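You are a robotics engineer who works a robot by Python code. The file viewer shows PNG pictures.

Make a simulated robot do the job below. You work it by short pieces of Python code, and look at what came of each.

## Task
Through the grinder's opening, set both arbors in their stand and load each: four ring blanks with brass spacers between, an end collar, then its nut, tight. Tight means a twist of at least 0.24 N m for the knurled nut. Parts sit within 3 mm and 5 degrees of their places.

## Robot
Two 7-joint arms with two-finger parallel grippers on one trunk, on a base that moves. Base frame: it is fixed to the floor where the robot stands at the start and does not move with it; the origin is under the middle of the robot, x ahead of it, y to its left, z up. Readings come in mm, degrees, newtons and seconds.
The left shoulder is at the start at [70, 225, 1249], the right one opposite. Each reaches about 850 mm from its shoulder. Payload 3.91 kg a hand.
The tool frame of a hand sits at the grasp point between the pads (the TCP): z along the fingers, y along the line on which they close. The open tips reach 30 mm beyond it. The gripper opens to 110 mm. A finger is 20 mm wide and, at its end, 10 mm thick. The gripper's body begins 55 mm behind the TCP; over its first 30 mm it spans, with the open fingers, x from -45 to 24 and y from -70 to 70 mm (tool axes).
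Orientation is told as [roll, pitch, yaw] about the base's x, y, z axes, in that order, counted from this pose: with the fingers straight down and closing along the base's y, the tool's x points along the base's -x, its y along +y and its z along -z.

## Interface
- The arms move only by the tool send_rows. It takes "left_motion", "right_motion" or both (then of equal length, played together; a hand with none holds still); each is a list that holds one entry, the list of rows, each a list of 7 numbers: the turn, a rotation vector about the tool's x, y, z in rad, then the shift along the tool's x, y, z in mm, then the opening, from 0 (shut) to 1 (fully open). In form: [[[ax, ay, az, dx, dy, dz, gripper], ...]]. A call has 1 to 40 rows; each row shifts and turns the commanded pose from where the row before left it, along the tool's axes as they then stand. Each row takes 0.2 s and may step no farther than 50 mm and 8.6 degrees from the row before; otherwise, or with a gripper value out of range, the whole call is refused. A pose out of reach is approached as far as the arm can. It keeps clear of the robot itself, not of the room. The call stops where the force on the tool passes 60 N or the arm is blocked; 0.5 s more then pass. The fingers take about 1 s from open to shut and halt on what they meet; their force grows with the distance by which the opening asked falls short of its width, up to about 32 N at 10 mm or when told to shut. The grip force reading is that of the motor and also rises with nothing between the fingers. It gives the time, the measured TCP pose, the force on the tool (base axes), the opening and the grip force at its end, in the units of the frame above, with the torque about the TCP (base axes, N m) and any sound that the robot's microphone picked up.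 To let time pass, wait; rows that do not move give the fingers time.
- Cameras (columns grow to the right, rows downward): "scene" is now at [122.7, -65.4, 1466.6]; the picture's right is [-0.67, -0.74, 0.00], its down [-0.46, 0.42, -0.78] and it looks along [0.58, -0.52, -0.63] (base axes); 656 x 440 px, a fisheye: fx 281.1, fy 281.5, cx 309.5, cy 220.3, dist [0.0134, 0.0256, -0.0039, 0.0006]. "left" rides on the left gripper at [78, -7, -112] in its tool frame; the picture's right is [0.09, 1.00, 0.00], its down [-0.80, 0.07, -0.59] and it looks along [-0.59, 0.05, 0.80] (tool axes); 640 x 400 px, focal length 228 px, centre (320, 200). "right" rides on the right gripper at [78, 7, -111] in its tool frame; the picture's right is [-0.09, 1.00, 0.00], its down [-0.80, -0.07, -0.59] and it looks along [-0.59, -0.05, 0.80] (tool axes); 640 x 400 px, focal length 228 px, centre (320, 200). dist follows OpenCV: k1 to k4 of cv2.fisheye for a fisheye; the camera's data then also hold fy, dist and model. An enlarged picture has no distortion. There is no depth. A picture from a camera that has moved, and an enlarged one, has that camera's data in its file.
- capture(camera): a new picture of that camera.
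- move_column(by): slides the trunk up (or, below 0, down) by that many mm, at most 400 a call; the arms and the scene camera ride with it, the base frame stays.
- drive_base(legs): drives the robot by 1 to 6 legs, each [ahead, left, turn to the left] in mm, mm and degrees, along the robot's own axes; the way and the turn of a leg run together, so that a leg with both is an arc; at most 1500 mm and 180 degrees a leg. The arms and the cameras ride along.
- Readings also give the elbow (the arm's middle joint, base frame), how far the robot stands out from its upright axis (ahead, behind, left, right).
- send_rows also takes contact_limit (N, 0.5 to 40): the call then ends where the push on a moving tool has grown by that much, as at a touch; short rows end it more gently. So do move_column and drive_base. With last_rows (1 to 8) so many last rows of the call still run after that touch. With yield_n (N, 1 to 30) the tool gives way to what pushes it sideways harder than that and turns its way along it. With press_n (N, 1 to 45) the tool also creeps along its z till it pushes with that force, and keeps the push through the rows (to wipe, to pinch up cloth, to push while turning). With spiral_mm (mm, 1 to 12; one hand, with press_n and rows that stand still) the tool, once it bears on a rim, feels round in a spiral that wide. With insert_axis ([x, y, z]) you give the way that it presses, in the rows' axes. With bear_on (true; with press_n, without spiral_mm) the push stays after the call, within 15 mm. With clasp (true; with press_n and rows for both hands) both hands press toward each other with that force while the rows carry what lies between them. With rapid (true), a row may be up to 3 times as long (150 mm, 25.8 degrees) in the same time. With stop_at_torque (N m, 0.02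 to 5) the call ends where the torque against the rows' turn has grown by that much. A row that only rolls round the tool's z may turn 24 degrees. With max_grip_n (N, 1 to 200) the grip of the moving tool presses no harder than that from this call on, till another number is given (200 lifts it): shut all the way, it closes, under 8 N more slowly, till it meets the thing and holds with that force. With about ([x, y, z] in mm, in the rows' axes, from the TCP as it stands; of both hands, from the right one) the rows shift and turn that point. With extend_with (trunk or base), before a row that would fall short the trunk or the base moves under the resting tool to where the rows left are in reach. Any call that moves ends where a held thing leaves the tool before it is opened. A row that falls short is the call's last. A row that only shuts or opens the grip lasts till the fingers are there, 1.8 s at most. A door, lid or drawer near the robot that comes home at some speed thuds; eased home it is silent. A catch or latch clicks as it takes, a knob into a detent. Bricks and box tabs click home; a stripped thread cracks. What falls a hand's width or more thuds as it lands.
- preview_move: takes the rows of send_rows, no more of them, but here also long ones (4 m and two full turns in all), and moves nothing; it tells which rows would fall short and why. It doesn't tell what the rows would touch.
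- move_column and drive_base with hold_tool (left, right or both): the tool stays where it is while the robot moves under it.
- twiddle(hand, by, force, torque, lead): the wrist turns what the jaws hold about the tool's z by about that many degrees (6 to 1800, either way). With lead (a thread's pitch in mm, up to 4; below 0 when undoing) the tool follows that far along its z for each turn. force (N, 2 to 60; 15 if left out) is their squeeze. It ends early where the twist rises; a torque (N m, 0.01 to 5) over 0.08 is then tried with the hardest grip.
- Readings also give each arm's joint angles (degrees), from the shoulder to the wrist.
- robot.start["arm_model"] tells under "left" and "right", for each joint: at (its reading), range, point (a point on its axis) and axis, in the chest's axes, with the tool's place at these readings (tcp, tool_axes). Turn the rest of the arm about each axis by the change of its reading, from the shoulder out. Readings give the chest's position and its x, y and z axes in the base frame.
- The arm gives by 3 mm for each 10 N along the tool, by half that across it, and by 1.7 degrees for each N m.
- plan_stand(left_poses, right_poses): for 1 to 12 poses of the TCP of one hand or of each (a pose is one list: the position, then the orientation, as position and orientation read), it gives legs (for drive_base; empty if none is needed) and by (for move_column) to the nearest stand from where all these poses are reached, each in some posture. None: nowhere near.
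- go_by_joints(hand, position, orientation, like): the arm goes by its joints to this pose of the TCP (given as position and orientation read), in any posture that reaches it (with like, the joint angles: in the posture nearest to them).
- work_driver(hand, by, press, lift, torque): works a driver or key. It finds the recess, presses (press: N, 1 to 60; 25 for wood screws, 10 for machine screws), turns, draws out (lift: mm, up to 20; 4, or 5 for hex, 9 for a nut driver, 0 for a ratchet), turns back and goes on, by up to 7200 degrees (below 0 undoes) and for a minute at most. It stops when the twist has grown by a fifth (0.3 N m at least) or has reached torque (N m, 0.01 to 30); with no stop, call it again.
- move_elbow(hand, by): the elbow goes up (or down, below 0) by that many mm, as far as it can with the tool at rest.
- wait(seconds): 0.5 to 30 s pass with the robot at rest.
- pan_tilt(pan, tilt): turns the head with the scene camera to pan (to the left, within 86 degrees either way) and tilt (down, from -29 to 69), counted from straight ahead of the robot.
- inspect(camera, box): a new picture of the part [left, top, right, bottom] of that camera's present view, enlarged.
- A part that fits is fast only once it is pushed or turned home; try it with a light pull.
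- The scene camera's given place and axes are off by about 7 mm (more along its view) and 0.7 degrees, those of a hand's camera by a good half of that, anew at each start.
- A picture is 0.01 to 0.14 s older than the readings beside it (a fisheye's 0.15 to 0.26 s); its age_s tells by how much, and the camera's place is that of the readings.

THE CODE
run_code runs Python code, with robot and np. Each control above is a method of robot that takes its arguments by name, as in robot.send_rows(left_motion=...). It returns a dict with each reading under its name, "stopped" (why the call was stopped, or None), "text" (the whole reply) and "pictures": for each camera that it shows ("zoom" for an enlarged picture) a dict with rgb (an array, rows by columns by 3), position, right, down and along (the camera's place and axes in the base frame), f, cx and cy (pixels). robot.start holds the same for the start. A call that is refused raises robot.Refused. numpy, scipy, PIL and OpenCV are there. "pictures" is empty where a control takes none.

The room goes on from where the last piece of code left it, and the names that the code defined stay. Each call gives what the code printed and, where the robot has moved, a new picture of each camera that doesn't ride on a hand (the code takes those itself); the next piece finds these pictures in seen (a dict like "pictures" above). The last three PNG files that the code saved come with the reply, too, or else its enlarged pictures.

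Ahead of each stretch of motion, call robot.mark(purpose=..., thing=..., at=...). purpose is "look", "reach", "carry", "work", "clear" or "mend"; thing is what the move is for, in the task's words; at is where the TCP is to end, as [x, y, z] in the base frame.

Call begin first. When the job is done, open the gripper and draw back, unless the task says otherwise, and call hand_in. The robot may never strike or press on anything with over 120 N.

Request:
begin()

```text
The code runs in /workdir/runs/start0.
clock: 0.0
left_position: [496.4, -43.8, 1256.6]
left_orientation: [0.1, 0.0, 0.0]
left_force: [-0.8, 0.0, -0.1]
left_ft_torque: [0.02, 0.04, -0.01]
left_width: 109.9
left_finger_force: 0.1
left_joint angles: [142.4, -11.8, -124.9, 60.7, -83.8, 65.8, 148.9]
left_elbow: [255.3, 146.1, 1473.7]
right_position: [304.0, -467.9, 1230.4]
right_orientation: [0.0, 0.0, 0.1]
right_force: [-0.5, 0.1, -0.1]
right_ft_torque: [-0.03, 0.01, 0.01]
right_width: 109.9
right_finger_force: 0.1
right_joint angles: [20.8, 142.1, -12.9, 111.5, -83.9, 49.9, 98.3]
right_elbow: [5.4, -411.5, 1475.9]
trunk travel left (down, up): [-744.0, 196.0]
robot x, y, heading: [-0.1, 2.4, 0.2]
stands out: [547.0, 265.0, 287.0, 538.0]
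chest position: [3.5, -3.5, 1250.2]
chest axes: [[1.0, 0.0, -0.003], [0.0, 1.0, 0.0022], [0.003, -0.0022, 1.0]]
head pan, tilt: [-42.2, 38.6]
at 0 s; pictures: scene
```

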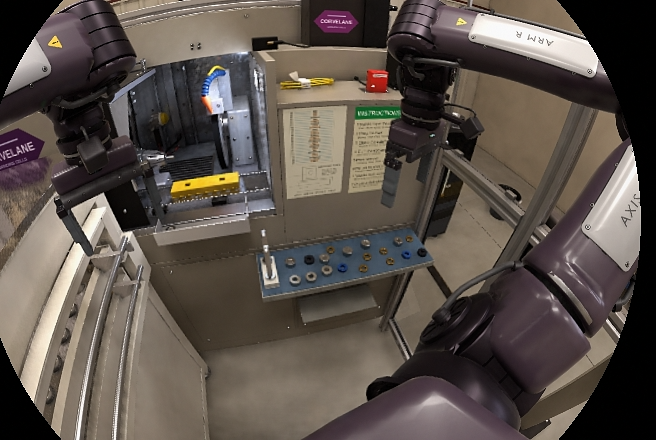

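```python
from PIL import Image
import cv2, json
print(robot.start.keys())
print(robot.start['arm_model'])
def save(p,name,scale=1):
    im=Image.fromarray(np.asarray(p['rgb']).astype(np.uint8))
    if scale!=1: im=im.resize((int(im.width*scale),int(im.height*scale)),Image.LANCZOS)
    im.save(name)
def info(p): return {k:(np.round(v,4).tolist() if not isinstance(v,str) else v) for k,v in p.items() if k!='rgb'}
print(info(robot.start['pictures']['scene']))
z1=robot.inspect(camera='scene',box=[250,215,440,310])['pictures']['zoom']; save(z1,'z1.png'); print(info(z1),z1['rgb'].shape)
z2=robot.inspect(camera='scene',box=[120,50,280,240])['pictures']['zoom']; save(z2,'z2.png'); print(info(z2),z2['rgb'].shape)
z3=robot.inspect(camera='scene',box=[275,95,410,205])['pictures']['zoom']; save(z3,'z3.png'); print(info(z3),z3['rgb'].shape)
```

```text
dict_keys(['stopped', 'text', 'clock', 'left_position', 'left_orientation', 'left_force', 'left_ft_torque', 'left_width', 'left_finger_force', 'left_joint angles', 'left_elbow', 'right_position', 'right_orientation', 'right_force', 'right_ft_torque', 'right_width', 'right_finger_force', 'right_joint angles', 'right_elbow', 'trunk travel left (down, up)', 'robot x, y, heading', 'stands out', 'chest position', 'chest axes', 'head pan, tilt', 'pictures', 'arm_model'])
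{'left': {'at': [142.43, -11.84, -124.93, 60.75, -83.82, 65.79, 148.85], 'range': [[-66.0, 170.0], [-23.0, 147.0], [-147.0, 147.0], [2.0, 144.0], [-84.0, 84.0], [-115.0, 115.0], [-172.0, 172.0]], 'point': [[66.3, 157.8, 0.0], [66.3, 227.8, -0.1], [119.8, 209.5, 69.9], [251.7, 150.7, 223.7], [429.1, -73.1, 231.0], [487.8, -37.9, 200.5], [488.1, -38.1, 145.5]], 'axis': [[0.0, -1.0, 0.0022], [-0.7944, 0.0014, 0.6074], [-0.5944, 0.2035, -0.778], [0.7227, 0.5595, -0.4058], [-0.3463, -0.2151, -0.9131], [-0.5169, 0.856, -0.0056], [-0.0052, 0.0034, 1.0]], 'slides': [False, False, False, False, False, False, False], 'tcp': [488.8, -38.5, 10.5], 'tool_axes': [[-1.0, 0.0004, -0.0052], [0.0004, 1.0, -0.0034], [0.0052, -0.0034, -1.0]]}, 'right': {'at': [20.84, 142.07, -12.87, 111.52, -83.85, 49.92, 98.31], 'range': [[-66.0, 170.0], [-23.0, 147.0], [-147.0, 147.0], [2.0, 144.0], [-84.0, 84.0], [-115.0, 115.0], [-172.0, 172.0]], 'point': [[66.3, -152.2, 0.7], [66.3, -222.2, 0.9], [40.8, -277.4, 67.3], [0.6, -409.6, 226.6], [286.3, -404.6, 223.8], [294.8, -461.6, 175.7], [295.1, -461.8, 120.7]], 'axis': [[0.0, -1.0, 0.0022], [-0.9335, -0.0008, -0.3585], [-0.2828, -0.613, 0.7377], [-0.0069, 0.7704, 0.6375], [0.0888, -0.6346, 0.7678], [0.9896, 0.1441, 0.0046], [0.0051, -0.0034, -1.0]], 'slides': [False, False, False, False, False, False, False], 'tcp': [295.8, -462.2, -14.3], 'tool_axes': [[-1.0, 0.0004, -0.0052], [0.0005, 1.0, -0.0034], [0.0051, -0.0034, -1.0]]}}
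{'position': [122.7, -65.4, 1466.6], 'right': [-0.6723, -0.7403, 0.0003], 'down': [-0.4642, 0.4212, -0.7791], 'along': [0.5767, -0.524, -0.6268], 'f': 281.1, 'cx': 309.5, 'cy': 220.3, 'fy': 281.5, 'dist': [0.0134, 0.0256, -0.0039, 0.0006], 'model': 'fisheye', 'age_s': 0.209}
{'position': [122.7, -65.4, 1466.6], 'right': [-0.6723, -0.7403, 0.0003], 'down': [-0.4642, 0.4212, -0.7791], 'along': [0.5767, -0.524, -0.6268], 'f': 888.8, 'cx': 197.2, 'cy': 179.4, 'age_s': 0.209} (656, 656, 3)
{'position': [122.7, -65.4, 1466.6], 'right': [-0.6723, -0.7403, 0.0003], 'down': [-0.4642, 0.4212, -0.7791], 'along': [0.5767, -0.524, -0.6268], 'f': 732.0, 'cx': 698.7, 'cy': 596.0, 'age_s': 0.209} (656, 656, 3)
{'position': [122.7, -65.4, 1466.6], 'right': [-0.6723, -0.7403, 0.0003], 'down': [-0.4642, 0.4212, -0.7791], 'along': [0.5767, -0.524, -0.6268], 'f': 1237.0, 'cx': 162.9, 'cy': 668.6, 'age_s': 0.209} (656, 656, 3)
at 0 s; pictures: z1.png, z2.png, z3.png
```

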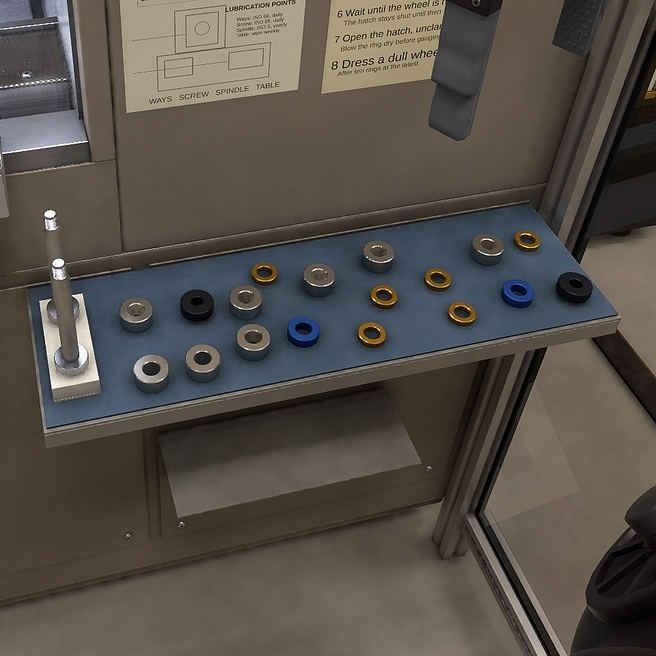

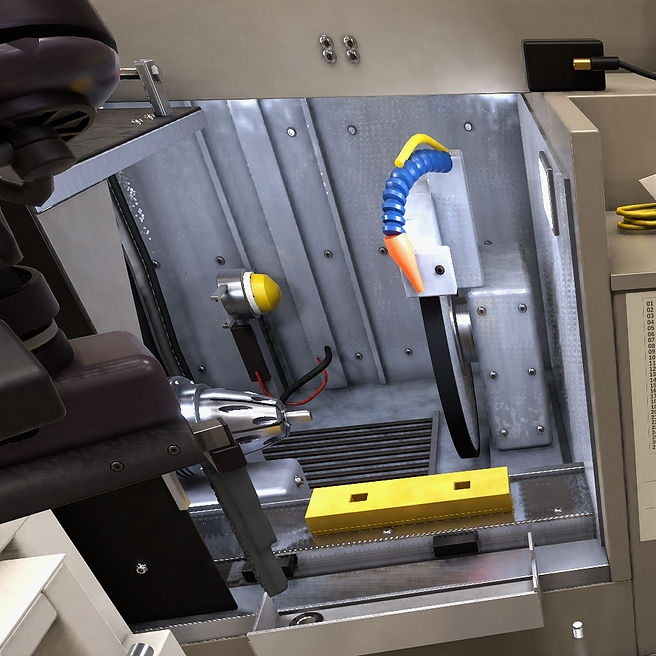

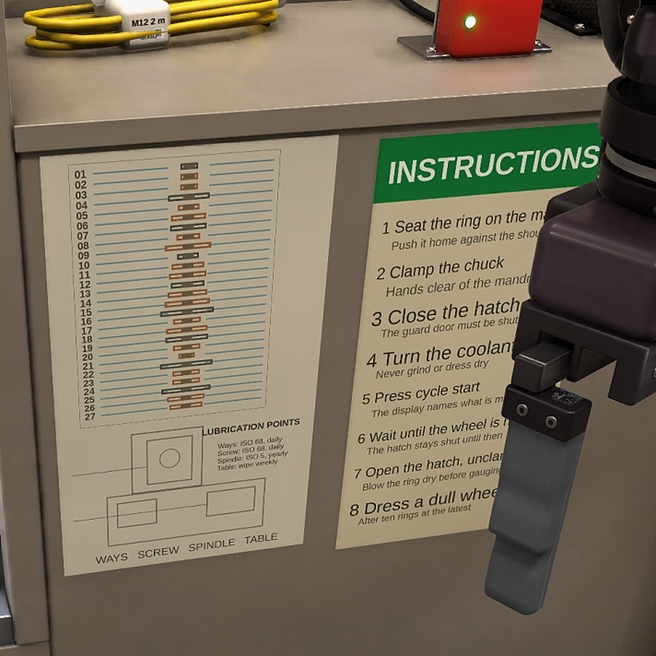

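```python
L0=robot.capture(camera='left')['pictures']['left']; save(L0,'L0.png',1.5); print(info(L0))
R0=robot.capture(camera='right')['pictures']['right']; save(R0,'R0.png',1.5); print(info(R0))
S0=robot.capture(camera='scene')['pictures']['scene']; save(S0,'S0.png',2)
```

```text
{'position': [417.5, -51.5, 1367.3], 'right': [-0.0883, 0.9961, 0.0007], 'down': [0.8008, 0.0705, 0.5949], 'along': [0.5925, 0.0531, -0.8038], 'f': 227.7, 'cx': 320.0, 'cy': 200.0, 'age_s': 0.041}
{'position': [225.9, -461.9, 1341.4], 'right': [0.0896, 0.996, 0.0014], 'down': [0.8016, -0.073, 0.5934], 'along': [0.5911, -0.052, -0.8049], 'f': 227.7, 'cx': 320.0, 'cy': 200.0, 'age_s': 0.046}
at 0 s; pictures: L0.png, R0.png, S0.png
```

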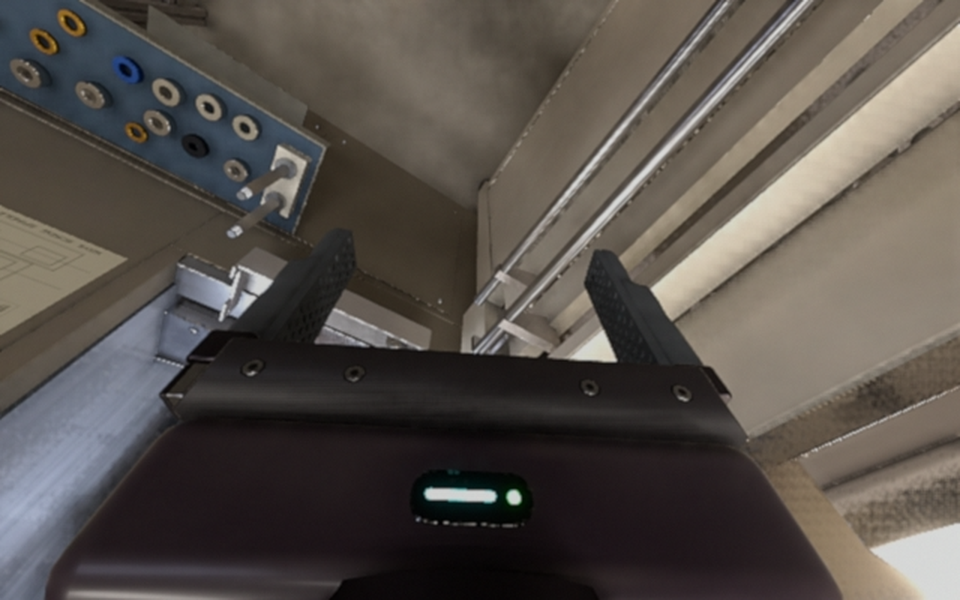

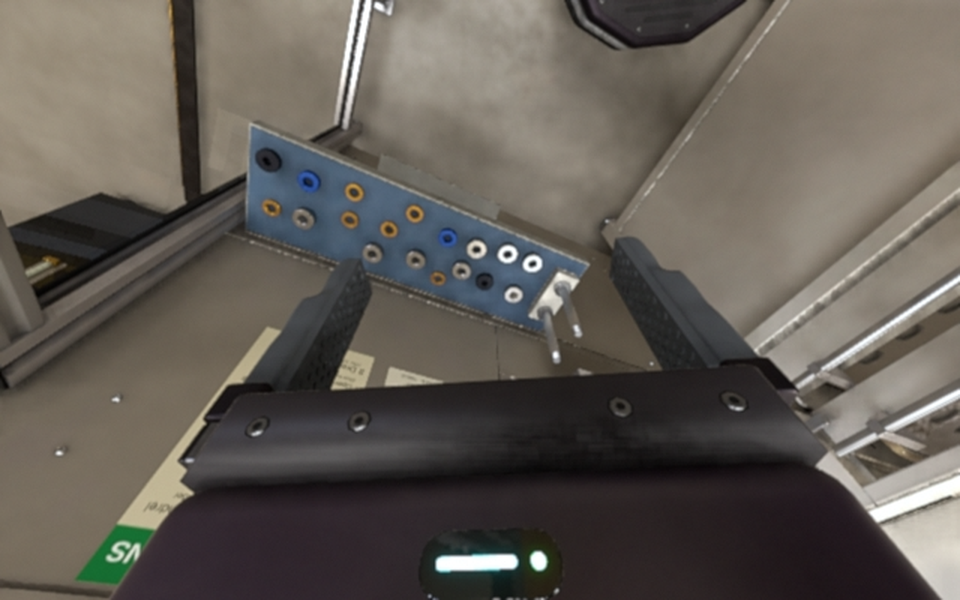

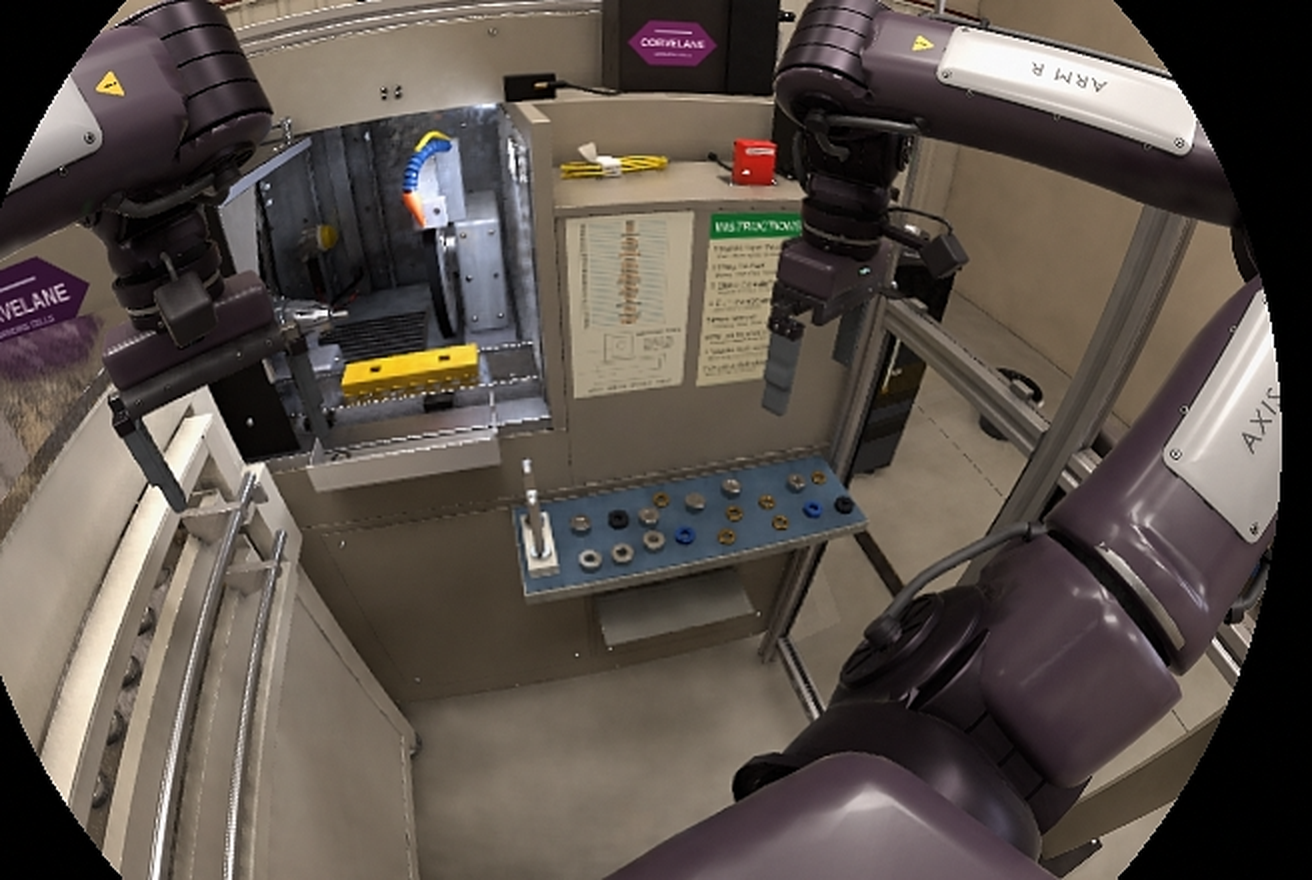

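```python
def zoom(cam,box,name=None):
    z=robot.inspect(camera=cam,box=[int(b) for b in box])['pictures']['zoom']
    if name: save(z,name)
    return z
zR=zoom('right',[160,70,400,250],'zR.png'); print(info(zR),zR['rgb'].shape)
zL=zoom('left',[0,0,230,220],'zL.png'); print(info(zL),zL['rgb'].shape)
zA=zoom('scene',[245,220,325,300],'zA.png'); print(info(zA),zA['rgb'].shape)
```

```text
{'position': [225.9, -461.9, 1341.4], 'right': [0.0896, 0.996, 0.0014], 'down': [0.8016, -0.073, 0.5934], 'along': [0.5911, -0.052, -0.8049], 'f': 506.1, 'cx': 408.9, 'cy': 288.9, 'age_s': 0.046} (400, 640, 3)
{'position': [417.5, -51.5, 1367.3], 'right': [-0.0883, 0.9961, 0.0007], 'down': [0.8008, 0.0705, 0.5949], 'along': [0.5925, 0.0531, -0.8038], 'f': 414.1, 'cx': 581.8, 'cy': 363.6, 'age_s': 0.041} (400, 640, 3)
{'position': [122.7, -65.4, 1466.6], 'right': [-0.6723, -0.7403, 0.0003], 'down': [-0.4642, 0.4212, -0.7791], 'along': [0.5767, -0.524, -0.6268], 'f': 2211.3, 'cx': 529.9, 'cy': 1.8, 'age_s': 0.209} (656, 656, 3)
at 0 s; pictures: zR.png, zL.png, zA.png
```

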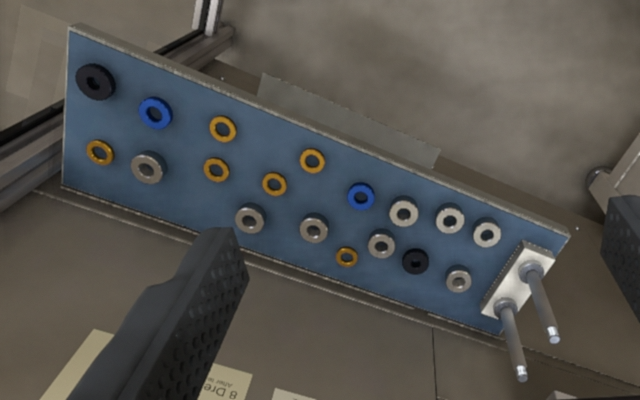

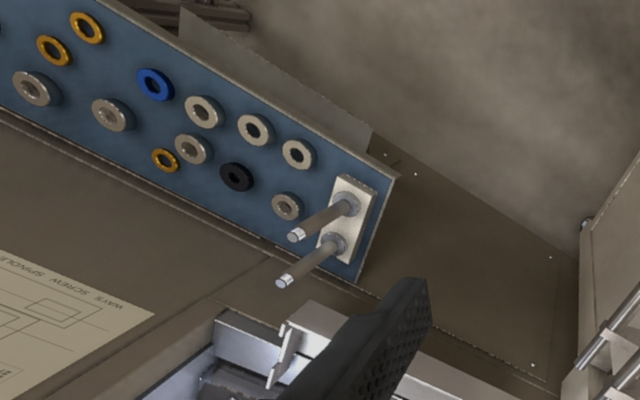

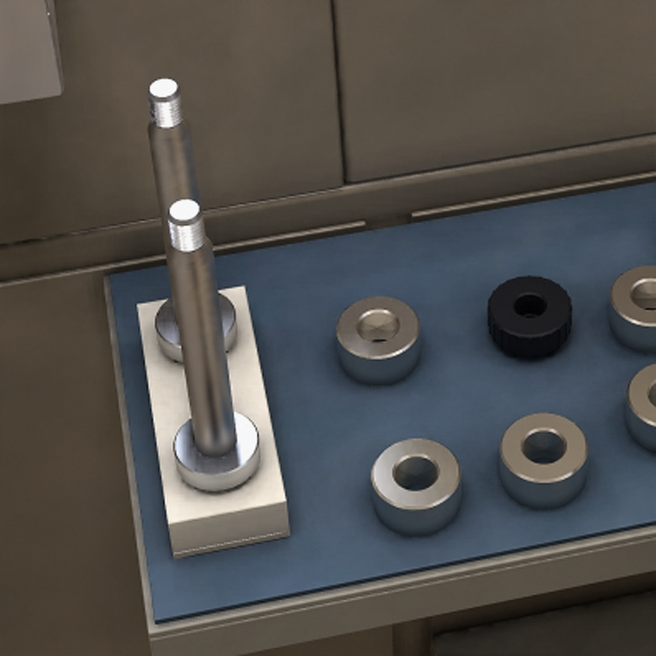

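```python
np.set_printoptions(precision=2,suppress=True,linewidth=160)
def ray(p,u,v):
    r,d,a=[np.array(p[k],float) for k in('right','down','along')]
    if p.get('model')=='fisheye':
        K=np.array([[p['f'],0,p['cx']],[0,p['fy'],p['cy']],[0,0,1.]])
        x,y=cv2.fisheye.undistortPoints(np.array([[[u,v]]],float),K,np.array(p['dist'],float))[0,0]
    else:
        x=(u-p['cx'])/p['f']; y=(v-p['cy'])/p['f']
    w=a+x*r+y*d
    return np.array(p['position'],float),w/np.linalg.norm(w)
def tri(obs):
    A=np.zeros((3,3));b=np.zeros(3);rs=[]
    for p,u,v in obs:
        o,w=ray(p,u,v);M=np.eye(3)-np.outer(w,w);A+=M;b+=M@o;rs.append((o,M))
    X=np.linalg.solve(A,b)
    return X,np.array([np.linalg.norm(M@(X-o)) for o,M in rs])
def onz(p,u,v,z):
    o,w=ray(p,u,v); return o+w*(z-o[2])/w[2]
def proj(p,X):
    X=np.atleast_2d(np.array(X,float))-np.array(p['position'],float)
    x=X@np.array(p['right']);y=X@np.array(p['down']);z=X@np.array(p['along'])
    if p.get('model')=='fisheye':
        r=np.hypot(x,y);th=np.arctan2(r,z);k=p['dist']
        td=th*(1+k[0]*th**2+k[1]*th**4+k[2]*th**6+k[3]*th**8)
        return np.stack([p['cx']+p['f']*td*x/r,p['cy']+p['fy']*td*y/r],1)
    return np.stack([p['cx']+p['f']*x/z,p['cy']+p['f']*y/z],1)
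# name: scene(z1), right(zR), left(zL)
obs={
'B1':((150,369),(487,234),(297,154)),
'B2':((202,358),(450,220),(254,130)),
'B3':((253,338),(404,213),(202,111)),
'B4':((135,310),(458,280),(285,206)),
'B5':((245,297),(381,245),(190,149)),
'B6':((318,275),(314,230),(109,115)),
'B7':((378,252),(249,220),(31,88)),
'B8':((487,246),(147,168),None),
'N1':((197,301),(415,262),(234,177)),
'N2':((574,283),(94,82),None),
'C1':((302,328),(361,196),(152,84)),
'C2':((518,290),(155,113),None),
'S1':((264,271),(346,257),(164,160)),
'S2':((371,333),(312,161),(86,28)),
'S3':((383,294),(274,184),(52,50)),
'S4':((437,278),(215,169),None),
'S5':((461,311),(222,129),None),
'S6':((527,239),(99,152),None),
'A1top':((58,263),(554,339),(292,237)),
'A2top':((50,214),(522,378),(280,284)),
'shelf_fl':((44,431),(570,232),(399,176)),
'shelf_fr':((620,317),(71,24),None),
}
P0={}
for k,o in obs.items():
    X,e=tri([(p,*uv) for p,uv in zip((z1,zR,zL),o) if uv])
    P0[k]=X; print(k,X,e)
```

```text
B1 [ 545.98 -392.97  806.1 ] [3.63 1.61 3.17]
B2 [ 523.63 -437.36  804.9 ] [3.93 1.54 3.4 ]
B3 [ 509.21 -491.24  804.14] [3.83 1.36 3.73]
B4 [ 612.71 -429.97  804.87] [4.72 1.99 4.06]
B5 [ 552.19 -523.94  803.92] [4.7  2.13 3.5 ]
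B6 [ 523.23 -602.28  804.05] [4.77 1.97 3.98]
B7 [ 503.62 -677.55  802.35] [5.21 2.2  4.45]
B8 [ 429.49 -772.29  806.39] [3.94 3.94]
N1 [ 581.12 -483.96  803.55] [4.78 1.94 3.85]
N2 [ 334.53 -783.66  814.14] [4.33 4.33]
C1 [ 487.16 -539.64  798.98] [5.13 2.83 3.31]
C2 [ 370.95 -739.48  806.64] [3.65 3.65]
S1 [ 571.22 -571.67  794.44] [5.25 2.01 4.58]
S2 [ 441.16 -589.8   792.78] [4.34 2.1  3.34]
S3 [ 464.97 -639.17  793.76] [5.47 2.62 4.19]
S4 [ 441.73 -701.8   795.8 ] [4.04 4.04]
S5 [ 396.1  -678.06  799.38] [3.75 3.75]
S6 [ 408.57 -820.35  801.39] [4.1 4.1]
A1top [ 596.6  -339.96  943.39] [2.31 1.38 3.17]
A2top [ 653.07 -371.13  943.02] [2.38 1.26 3.18]
shelf_fl [ 567.49 -284.67  783.53] [6.94 2.83 6.18]
shelf_fr [ 283.7  -788.86  801.36] [3.99 3.99]
at 0 s; pictures: none, as the robot has not moved
```

```python
zB=zoom('scene',[150,150,290,250],'zB.png'); print(info(zB))
zC=zoom('scene',[90,20,290,130],'zC.png'); print(info(zC))
zD=zoom('left',[0,130,320,330],'zD.png'); print(info(zD))
```

```text
{'position': [122.7, -65.4, 1466.6], 'right': [-0.6723, -0.7403, 0.0003], 'down': [-0.4642, 0.4212, -0.7791], 'along': [0.5767, -0.524, -0.6268], 'f': 1138.2, 'cx': 735.2, 'cy': 422.4, 'age_s': 0.209}
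{'position': [122.7, -65.4, 1466.6], 'right': [-0.6723, -0.7403, 0.0003], 'down': [-0.4642, 0.4212, -0.7791], 'along': [0.5767, -0.524, -0.6268], 'f': 582.7, 'cx': 697.7, 'cy': 742.6, 'age_s': 0.209}
{'position': [417.5, -51.5, 1367.3], 'right': [-0.0883, 0.9961, 0.0007], 'down': [0.8008, 0.0705, 0.5949], 'along': [0.5925, 0.0531, -0.8038], 'f': 455.5, 'cx': 640.0, 'cy': 140.0, 'age_s': 0.041}
at 0 s; pictures: zB.png, zC.png, zD.png
```

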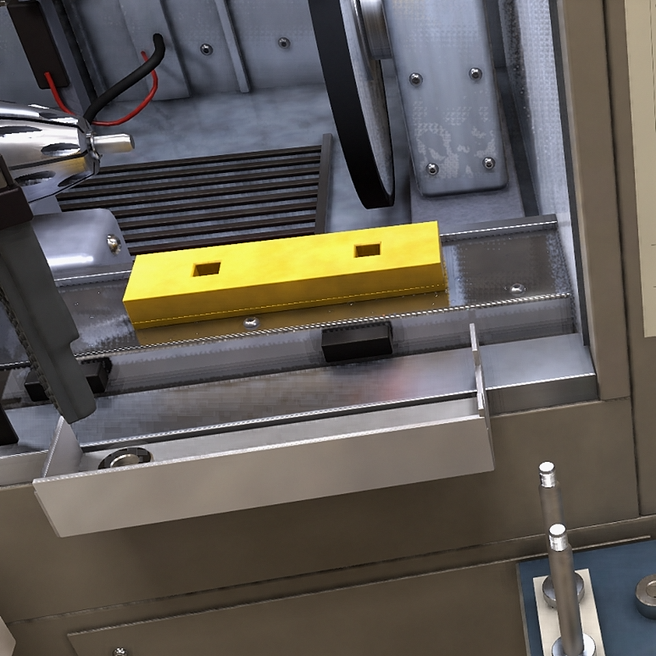

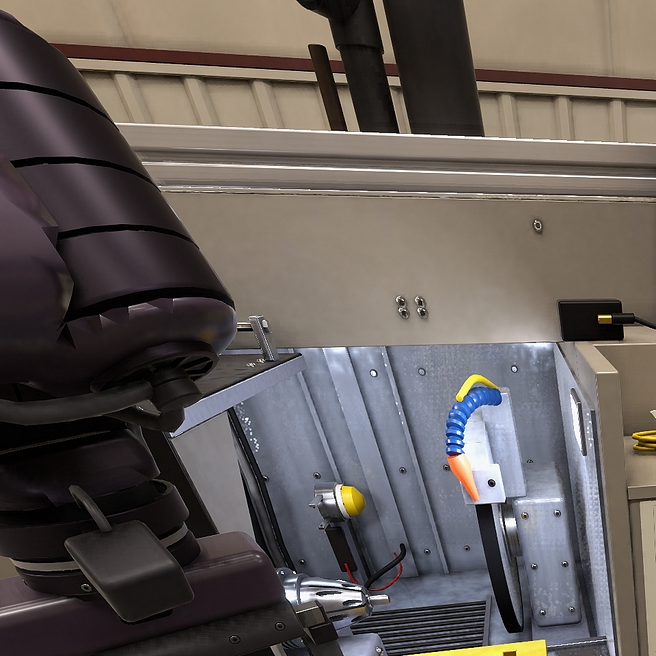

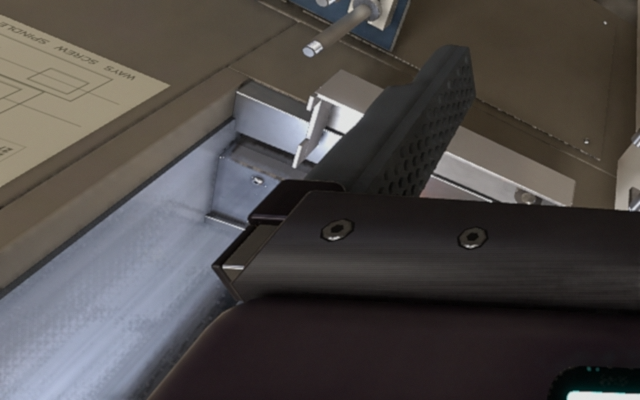

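```python
yaw0=np.radians(-29.3)
U=np.array([np.cos(yaw0),np.sin(yaw0),0]);V=np.array([-np.sin(yaw0),np.cos(yaw0),0]);Z=np.array([0,0,1.])
def m(X): X=np.array(X,float); return np.array([X@U,X@V,X[2]])
def b(u,v,z): return u*U+v*V+z*Z
for k in P0: print(k,m(P0[k]))
print()
for n,o in {'screw':[(zB,517,289),(zD,258,181)],'tab back right':[(zB,556,215),(zD,207,215)],'tab front right':[(zB,571,293),(zD,222,155)],
 'sill right bottom':[(zB,598,399),(zD,247,78)],'sill right top':[(zB,594,373),(zD,236,92)],
 'tray fr top':[(zB,487,416),(zD,316,93)],'tray fr bot':[(zB,494,469),(zD,340,69)],'tray fl top':[(zB,34,481),(zD,573,206)],'tray fl bot':[(zB,57,536),(zD,575,181)],
 'shelf bl':[(zA,105,273),(zL,357,283)],'tray fin':[(zB,472,325),(zD,294,167)],'poster bl':[(z3,64,575),(zD,170,85)]}.items():
    X,e=tri(o);print(n,X,m(X),e)
def onu(p,u,v,uu):
    o,w=ray(p,u,v); return o+w*(uu-o@U)/(w@U)
def onv(p,u,v,vv):
    o,w=ray(p,u,v); return o+w*(vv-o@V)/(w@V)
```

```text
B1 [668.45 -75.5  806.1 ]
B2 [ 670.67 -125.15  804.9 ]
B3 [ 684.47 -179.2   804.14]
B4 [744.74 -75.12 804.87]
B5 [ 737.95 -186.68  803.92]
B6 [ 751.04 -269.17  804.05]
B7 [ 770.78 -344.41  802.35]
B8 [ 752.49 -463.31  806.39]
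N1 [ 743.62 -137.66  803.55]
N2 [ 675.25 -519.7   814.14]
C1 [ 688.92 -232.19  798.98]
C2 [ 685.39 -463.34  806.64]
S1 [ 777.91 -218.99  794.44]
S2 [ 673.36 -298.44  792.78]
S3 [ 718.29 -329.86  793.76]
S4 [ 728.67 -395.84  795.8 ]
S5 [ 677.25 -397.47  799.38]
S6 [ 757.77 -515.45  801.39]
A1top [686.65  -4.51 943.39]
A2top [751.15  -4.05 943.02]
shelf_fl [634.2   29.47 783.53]
shelf_fr [ 633.46 -549.1   801.36]

screw [ 788.59 -442.14  993.87] [904.08   0.34 993.87] [3.49 3.49]
tab back right [ 844.29 -518.62 1002.62] [ 990.08  -39.09 1002.62] [7.75 7.75]
tab front right [ 758.2  -470.48  990.74] [891.44 -39.24 990.74] [4.97 4.97]
sill right bottom [ 680.15 -434.9   954.25] [805.97 -46.41 954.25] [2.11 2.11]
sill right top [ 687.8  -438.33  971.03] [814.32 -45.66 971.03] [2.97 2.97]
tray fr top [ 660.87 -334.31 1002.5 ] [ 739.93   31.88 1002.5 ] [2.92 2.92]
tray fr bot [ 655.51 -330.35  963.48] [733.32  32.7  963.48] [2.11 2.11]
tray fl top [ 763.67  -93.73 1023.72] [ 711.84  291.99 1023.72] [2.41 2.41]
tray fl bot [769.64 -94.15 976.98] [717.25 294.54 976.98] [0.37 0.37]
shelf bl [ 718.1  -365.17  800.53] [804.94  32.97 800.53] [4.3 4.3]
tray fin [ 748.27 -379.45 1010.18] [ 838.23   35.29 1010.18] [2.5 2.5]
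poster bl [ 667.6  -470.81  998.08] [812.59 -83.87 998.08] [3.53 3.53]
at 0 s; pictures: none, as the robot has not moved
```

```python
for zz in (1005,1015,1025):
  print(zz)
  for n,(u,v) in {'holeL':(207,269),'holeR':(368,250),'bl':(136,255),'br':(437,222),'fr':(442,262),'fl':(124,299)}.items():
    print('  ',n,m(onz(zB,u,v,zz)))
for n,(u,v) in {'fr_bot':(445,290),'fl_bot':(135,329)}.items(): print(n,m(onz(zB,u,v,990)))
print('post top front', m(onu(zC,597,373,808)),m(onu(zC,617,372,808)))
t=m(onu(zC,597,373,808))
print('post top back', m(onz(zC,557,342,t[2])),m(onz(zC,590,342,t[2])),m(onv(zC,557,342,t[1])))
print('lintel left', m(onz(zC,300,348,t[2])))
print('hatch', m(onz(zC,303,356,t[2])), m(onz(zC,170,436,t[2])))
print('lintel top',m(onu(zC,400,195,1000)),m(onu(zC,400,135,1000)))
print('hatch bottom', m(onu(z2,238,605,805)),m(onu(z2,175,475,805)))
print('nozzle',[m(onu(z2,420,290,uu)) for uu in (1000,1050,1100,1150)])
print('chuck tip',[m(onu(z2,310,415,uu)) for uu in (940,1000,1050,1100,1150)])
print('wheel bottom',[m(onu(z2,468,457,uu)) for uu in (1000,1050,1100,1150)])
zE=zoom('scene',[0,120,220,440],'zE.png'); print(info(zE))
zF=zoom('scene',[380,60,656,440],'zF.png'); print(info(zF))
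```

```text
1005
   holeL [ 975.34  231.77 1005.  ]
   holeR [ 977.29  110.46 1005.  ]
   bl [1010.31  289.26 1005.  ]
   br [1011.5    55.73 1005.  ]
   fr [ 945.26   53.51 1005.  ]
   fl [ 943.85  286.72 1005.  ]
1015
   holeL [ 957.22  226.81 1015.  ]
   holeR [ 959.13  108.14 1015.  ]
   bl [ 991.43  283.06 1015.  ]
   br [ 992.6    54.59 1015.  ]
   fr [ 927.79   52.42 1015.  ]
   fl [ 926.41  280.57 1015.  ]
1025
   holeL [ 939.1   221.86 1025.  ]
   holeR [ 940.97  105.81 1025.  ]
   bl [ 972.56  276.85 1025.  ]
   br [ 973.7    53.45 1025.  ]
   fr [ 910.32   51.33 1025.  ]
   fl [ 908.97  274.42 1025.  ]
fr_bot [927.82  54.07 990.  ]
fl_bot [924.23 280.41 990.  ]
post top front [ 808.    -50.71 1391.73] [ 808.    -70.13 1392.08]
post top back [1151.01  -26.32 1391.73] [1140.79  -71.62 1391.73] [1992.22  -50.71 1329.5 ]
lintel left [1137.66  300.91 1391.73]
hatch [1034.17  269.87 1391.73] [ 581.62  221.66 1391.73]
lintel top [1000.    116.88 1529.16] [1000.    103.91 1572.28]
hatch bottom [805.   331.5  991.76] [ 805.    328.87 1141.48]
nozzle [array([1000.  ,  110.83, 1230.83]), array([1050.  ,  117.09, 1217.14]), array([1100.  ,  123.35, 1203.45]), array([1150.  ,  129.61, 1189.76])]
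chuck tip [array([ 940.  ,  242.78, 1128.65]), array([1000.  ,  260.75, 1103.33]), array([1050.  ,  275.71, 1082.23]), array([1100.  ,  290.68, 1061.14]), array([1150.  ,  305.65, 1040.04])]
wheel bottom [array([1000.  ,   99.32, 1030.67]), array([1050.  ,  104.91, 1005.36]), array([1100.  ,  110.51,  980.04]), array([1150.  ,  116.1 ,  954.73])]
{'position': [122.7, -65.4, 1466.6], 'right': [-0.6723, -0.7403, 0.0003], 'down': [-0.4642, 0.4212, -0.7791], 'along': [0.5767, -0.524, -0.6268], 'f': 238.1, 'cx': 510.5, 'cy': 145.2, 'age_s': 0.209}
{'position': [122.7, -65.4, 1466.6], 'right': [-0.6723, -0.7403, 0.0003], 'down': [-0.4642, 0.4212, -0.7791], 'along': [0.5767, -0.524, -0.6268], 'f': 152.9, 'cx': 327.8, 'cy': 327.8, 'age_s': 0.209}
at 0 s; pictures: zE.png, zF.png
```

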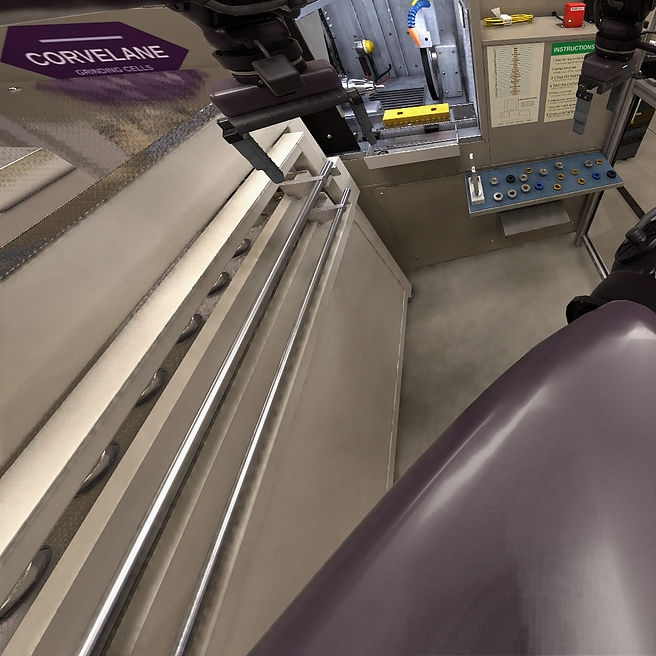

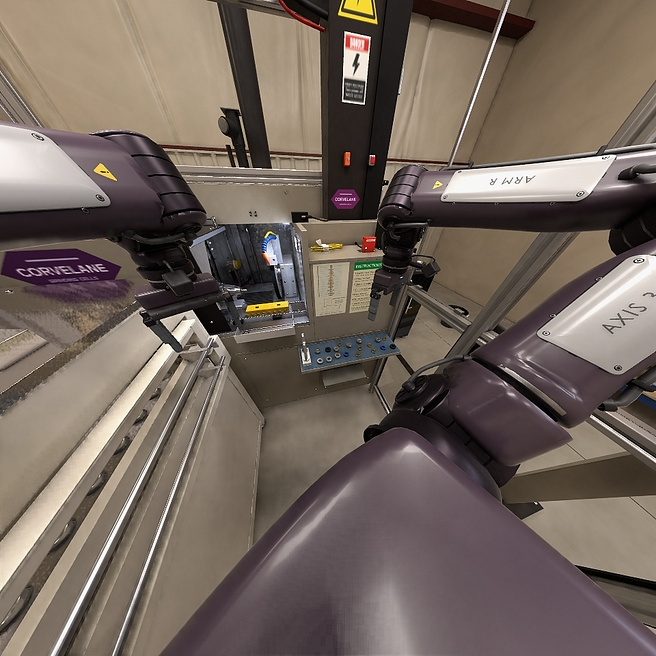

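```python
zG=zoom('scene',[225,25,305,105],'zG.png'); print(info(zG))
zH=zoom('scene',[90,40,180,130],'zH.png'); print(info(zH))
zI=zoom('scene',[80,160,200,280],'zI.png'); print(info(zI))
print('floor line left', m(onz(zE,409,290,0)), m(onz(zE,395,480,0)))
print('floor wall', m(onz(zE,412,268,0)), m(onz(zE,570,246,0)))
print('fence', m(onz(z1,440,558,0)), m(onz(z1,545,655,0)))
print('hatch',m(onv(zC,303,356,330)),m(onv(zC,170,436,330)))
```

```text
{'position': [122.7, -65.4, 1466.6], 'right': [-0.6723, -0.7403, 0.0003], 'down': [-0.4642, 0.4212, -0.7791], 'along': [0.5767, -0.524, -0.6268], 'f': 1587.4, 'cx': 632.5, 'cy': 1343.1, 'age_s': 0.209}
{'position': [122.7, -65.4, 1466.6], 'right': [-0.6723, -0.7403, 0.0003], 'down': [-0.4642, 0.4212, -0.7791], 'along': [0.5767, -0.524, -0.6268], 'f': 1034.0, 'cx': 1185.3, 'cy': 998.2, 'age_s': 0.209}
{'position': [122.7, -65.4, 1466.6], 'right': [-0.6723, -0.7403, 0.0003], 'down': [-0.4642, 0.4212, -0.7791], 'along': [0.5767, -0.524, -0.6268], 'f': 1020.4, 'cx': 1073.4, 'cy': 329.2, 'age_s': 0.209}
floor line left [782.96 437.31   0.  ] [146.63 424.57   0.  ]
floor wall [904.47 431.74  -0.  ] [ 820.88 -547.34    0.  ]
fence [ 809.01 -580.33    0.  ] [ 623.55 -673.13    0.  ]
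hatch [1235.86  330.   1374.87] [ 800.92  330.   1354.64]
at 0 s; pictures: zG.png, zH.png, zI.png
```

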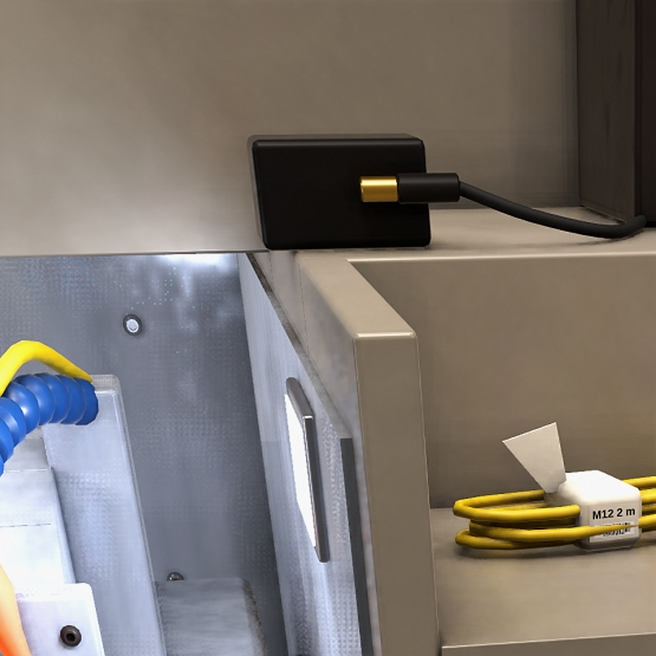

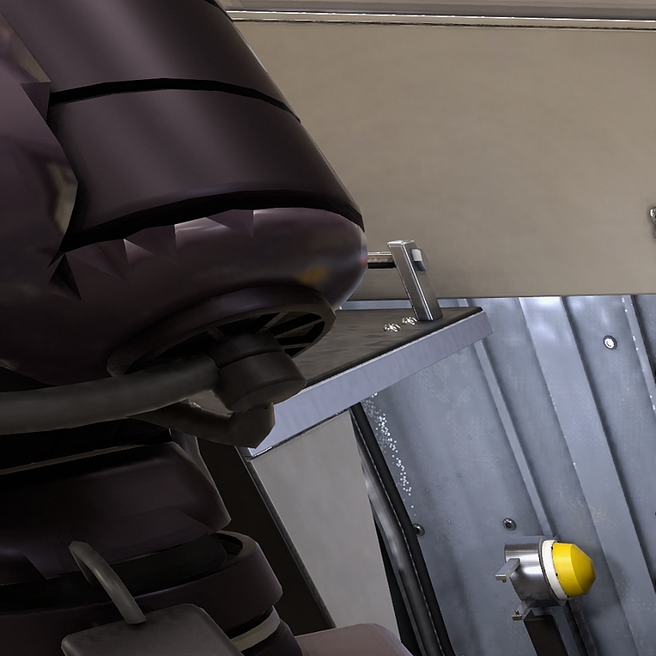

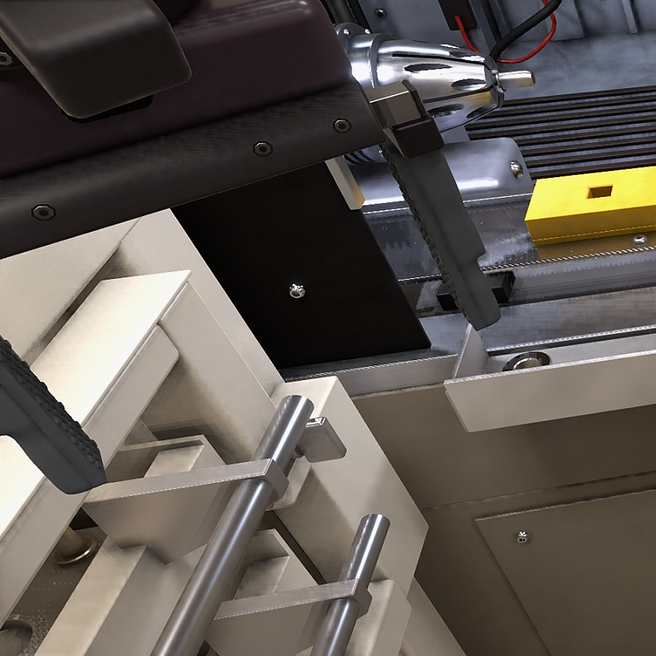

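```python
from scipy.spatial.transform import Rotation as Rot
from scipy.optimize import least_squares
AM=robot.start['arm_model']
R0tool=np.diag([-1.,1,-1])
def ori2R(o): return Rot.from_euler('xyz',o,degrees=True).as_matrix()@R0tool
def R2ori(R): return Rot.from_matrix(R@R0tool.T).as_euler('xyz',degrees=True)
def rodr(a,t):
    K=np.array([[0,-a[2],a[1]],[a[2],0,-a[0]],[-a[1],a[0],0]]);return np.eye(3)+np.sin(t)*K+(1-np.cos(t))*K@K
AMn={h:dict(at=np.array(AM[h]['at']),pt=np.array(AM[h]['point']),ax=np.array([np.array(a)/np.linalg.norm(a) for a in AM[h]['axis']]),tcp=np.array(AM[h]['tcp']),T=np.array(AM[h]['tool_axes']).T,rng=np.array(AM[h]['range'])) for h in AM}
def fk(h,q):
    M=AMn[h];R=np.eye(3);t=np.zeros(3);pts=[]
    for i in range(7):
        pts.append(R@M['pt'][i]+t)
        Ri=rodr(M['ax'][i],np.radians(q[i]-M['at'][i]))
        t=t+R@(M['pt'][i]-Ri@M['pt'][i]);R=R@Ri
    return R@M['tcp']+t,R@M['T'],np.array(pts)
for h in ('left','right'):
    print(h,fk(h,np.zeros(7)))
    M=AMn[h]; print(np.linalg.norm(np.diff(np.vstack([M['pt'],M['tcp']]),axis=0),axis=1))
for zz in (0,100,200):
    print('rail',zz,m(onz(R0,345/1.5,128/1.5,zz)),m(onz(R0,360/1.5,0,zz)),m(onz(z1,470,520,zz)),m(onz(z1,548,655,zz)))
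zJ=zoom('scene',[370,100,620,400],'zJ.png'); print(info(zJ))
zK=zoom('right',[0,0,320,270],'zK.png'); print(info(zK))
r=robot.preview_move(left_motion=[[[0,0,0,-100,0,100,1]]]); print(r)
```

```text
left (array([  68.84,  225.99, -850.11]), array([[-1., -0.,  0.],
       [-0.,  1., -0.],
       [-0., -0., -1.]]), array([[  66.3 ,  157.8 ,    0.  ],
       [  66.33,  227.8 ,   -0.2 ],
       [  66.59,  227.61,  -90.18],
       [  87.22,  227.13, -300.14],
       [  68.11,  226.47, -585.18],
       [  68.29,  226.34, -660.11],
       [  68.44,  226.23, -715.11]]))
[ 70.    89.98 210.97 285.68  74.93  55.   135.  ]
right (array([  68.72, -224.14, -849.18]), array([[-1.,  0.,  0.],
       [-0.,  1., -0.],
       [-0., -0., -1.]]), array([[  66.3 , -152.2 ,    0.7 ],
       [  66.32, -222.2 ,    0.9 ],
       [  66.54, -222.4 ,  -89.14],
       [  87.14, -222.86, -299.01],
       [  67.94, -223.61, -584.12],
       [  68.17, -223.76, -659.18],
       [  68.31, -223.9 , -714.18]]))
[ 70.    90.03 210.88 285.76  75.07  55.   135.  ]
rail 0 [ 827.16 -635.07    0.  ] [ 462.82 -661.63    0.  ] [ 862.56 -662.97    0.  ] [ 622.49 -677.76   -0.  ]
rail 100 [ 797.03 -609.51  100.  ] [ 459.86 -634.09  100.  ] [ 813.22 -617.56  100.  ] [ 589.53 -631.34  100.  ]
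rail 200 [ 766.91 -583.95  200.  ] [ 456.89 -606.56  200.  ] [ 763.89 -572.15  200.  ] [ 556.56 -584.92  200.  ]
{'position': [122.7, -65.4, 1466.6], 'right': [-0.6723, -0.7403, 0.0003], 'down': [-0.4642, 0.4212, -0.7791], 'along': [0.5767, -0.524, -0.6268], 'f': 152.9, 'cx': 327.8, 'cy': 327.8, 'age_s': 0.209}
{'position': [225.9, -461.9, 1341.4], 'right': [0.0896, 0.996, 0.0014], 'down': [0.8016, -0.073, 0.5934], 'along': [0.5911, -0.052, -0.8049], 'f': 337.4, 'cx': 474.1, 'cy': 296.3, 'age_s': 0.046}
{'stopped': None, 'text': "left hand would fall short: row 1 (row 1: the arm would meet the robot's body; short by 106.0 mm and 0.0 degrees; the last pose is in reach with the trunk moved by 100.0 mm; with extend_with the robot looks for a place from which the rows are in reach)", 'left hand would fall short': "row 1 (row 1: the arm would meet the robot's body; short by 106.0 mm and 0.0 degrees; the last pose is in reach with the trunk moved by 100.0 mm; with extend_with the robot looks for a place from which the rows are in reach)", 'pictures': {}}
at 0 s; pictures: scene, zJ.png, zK.png
```

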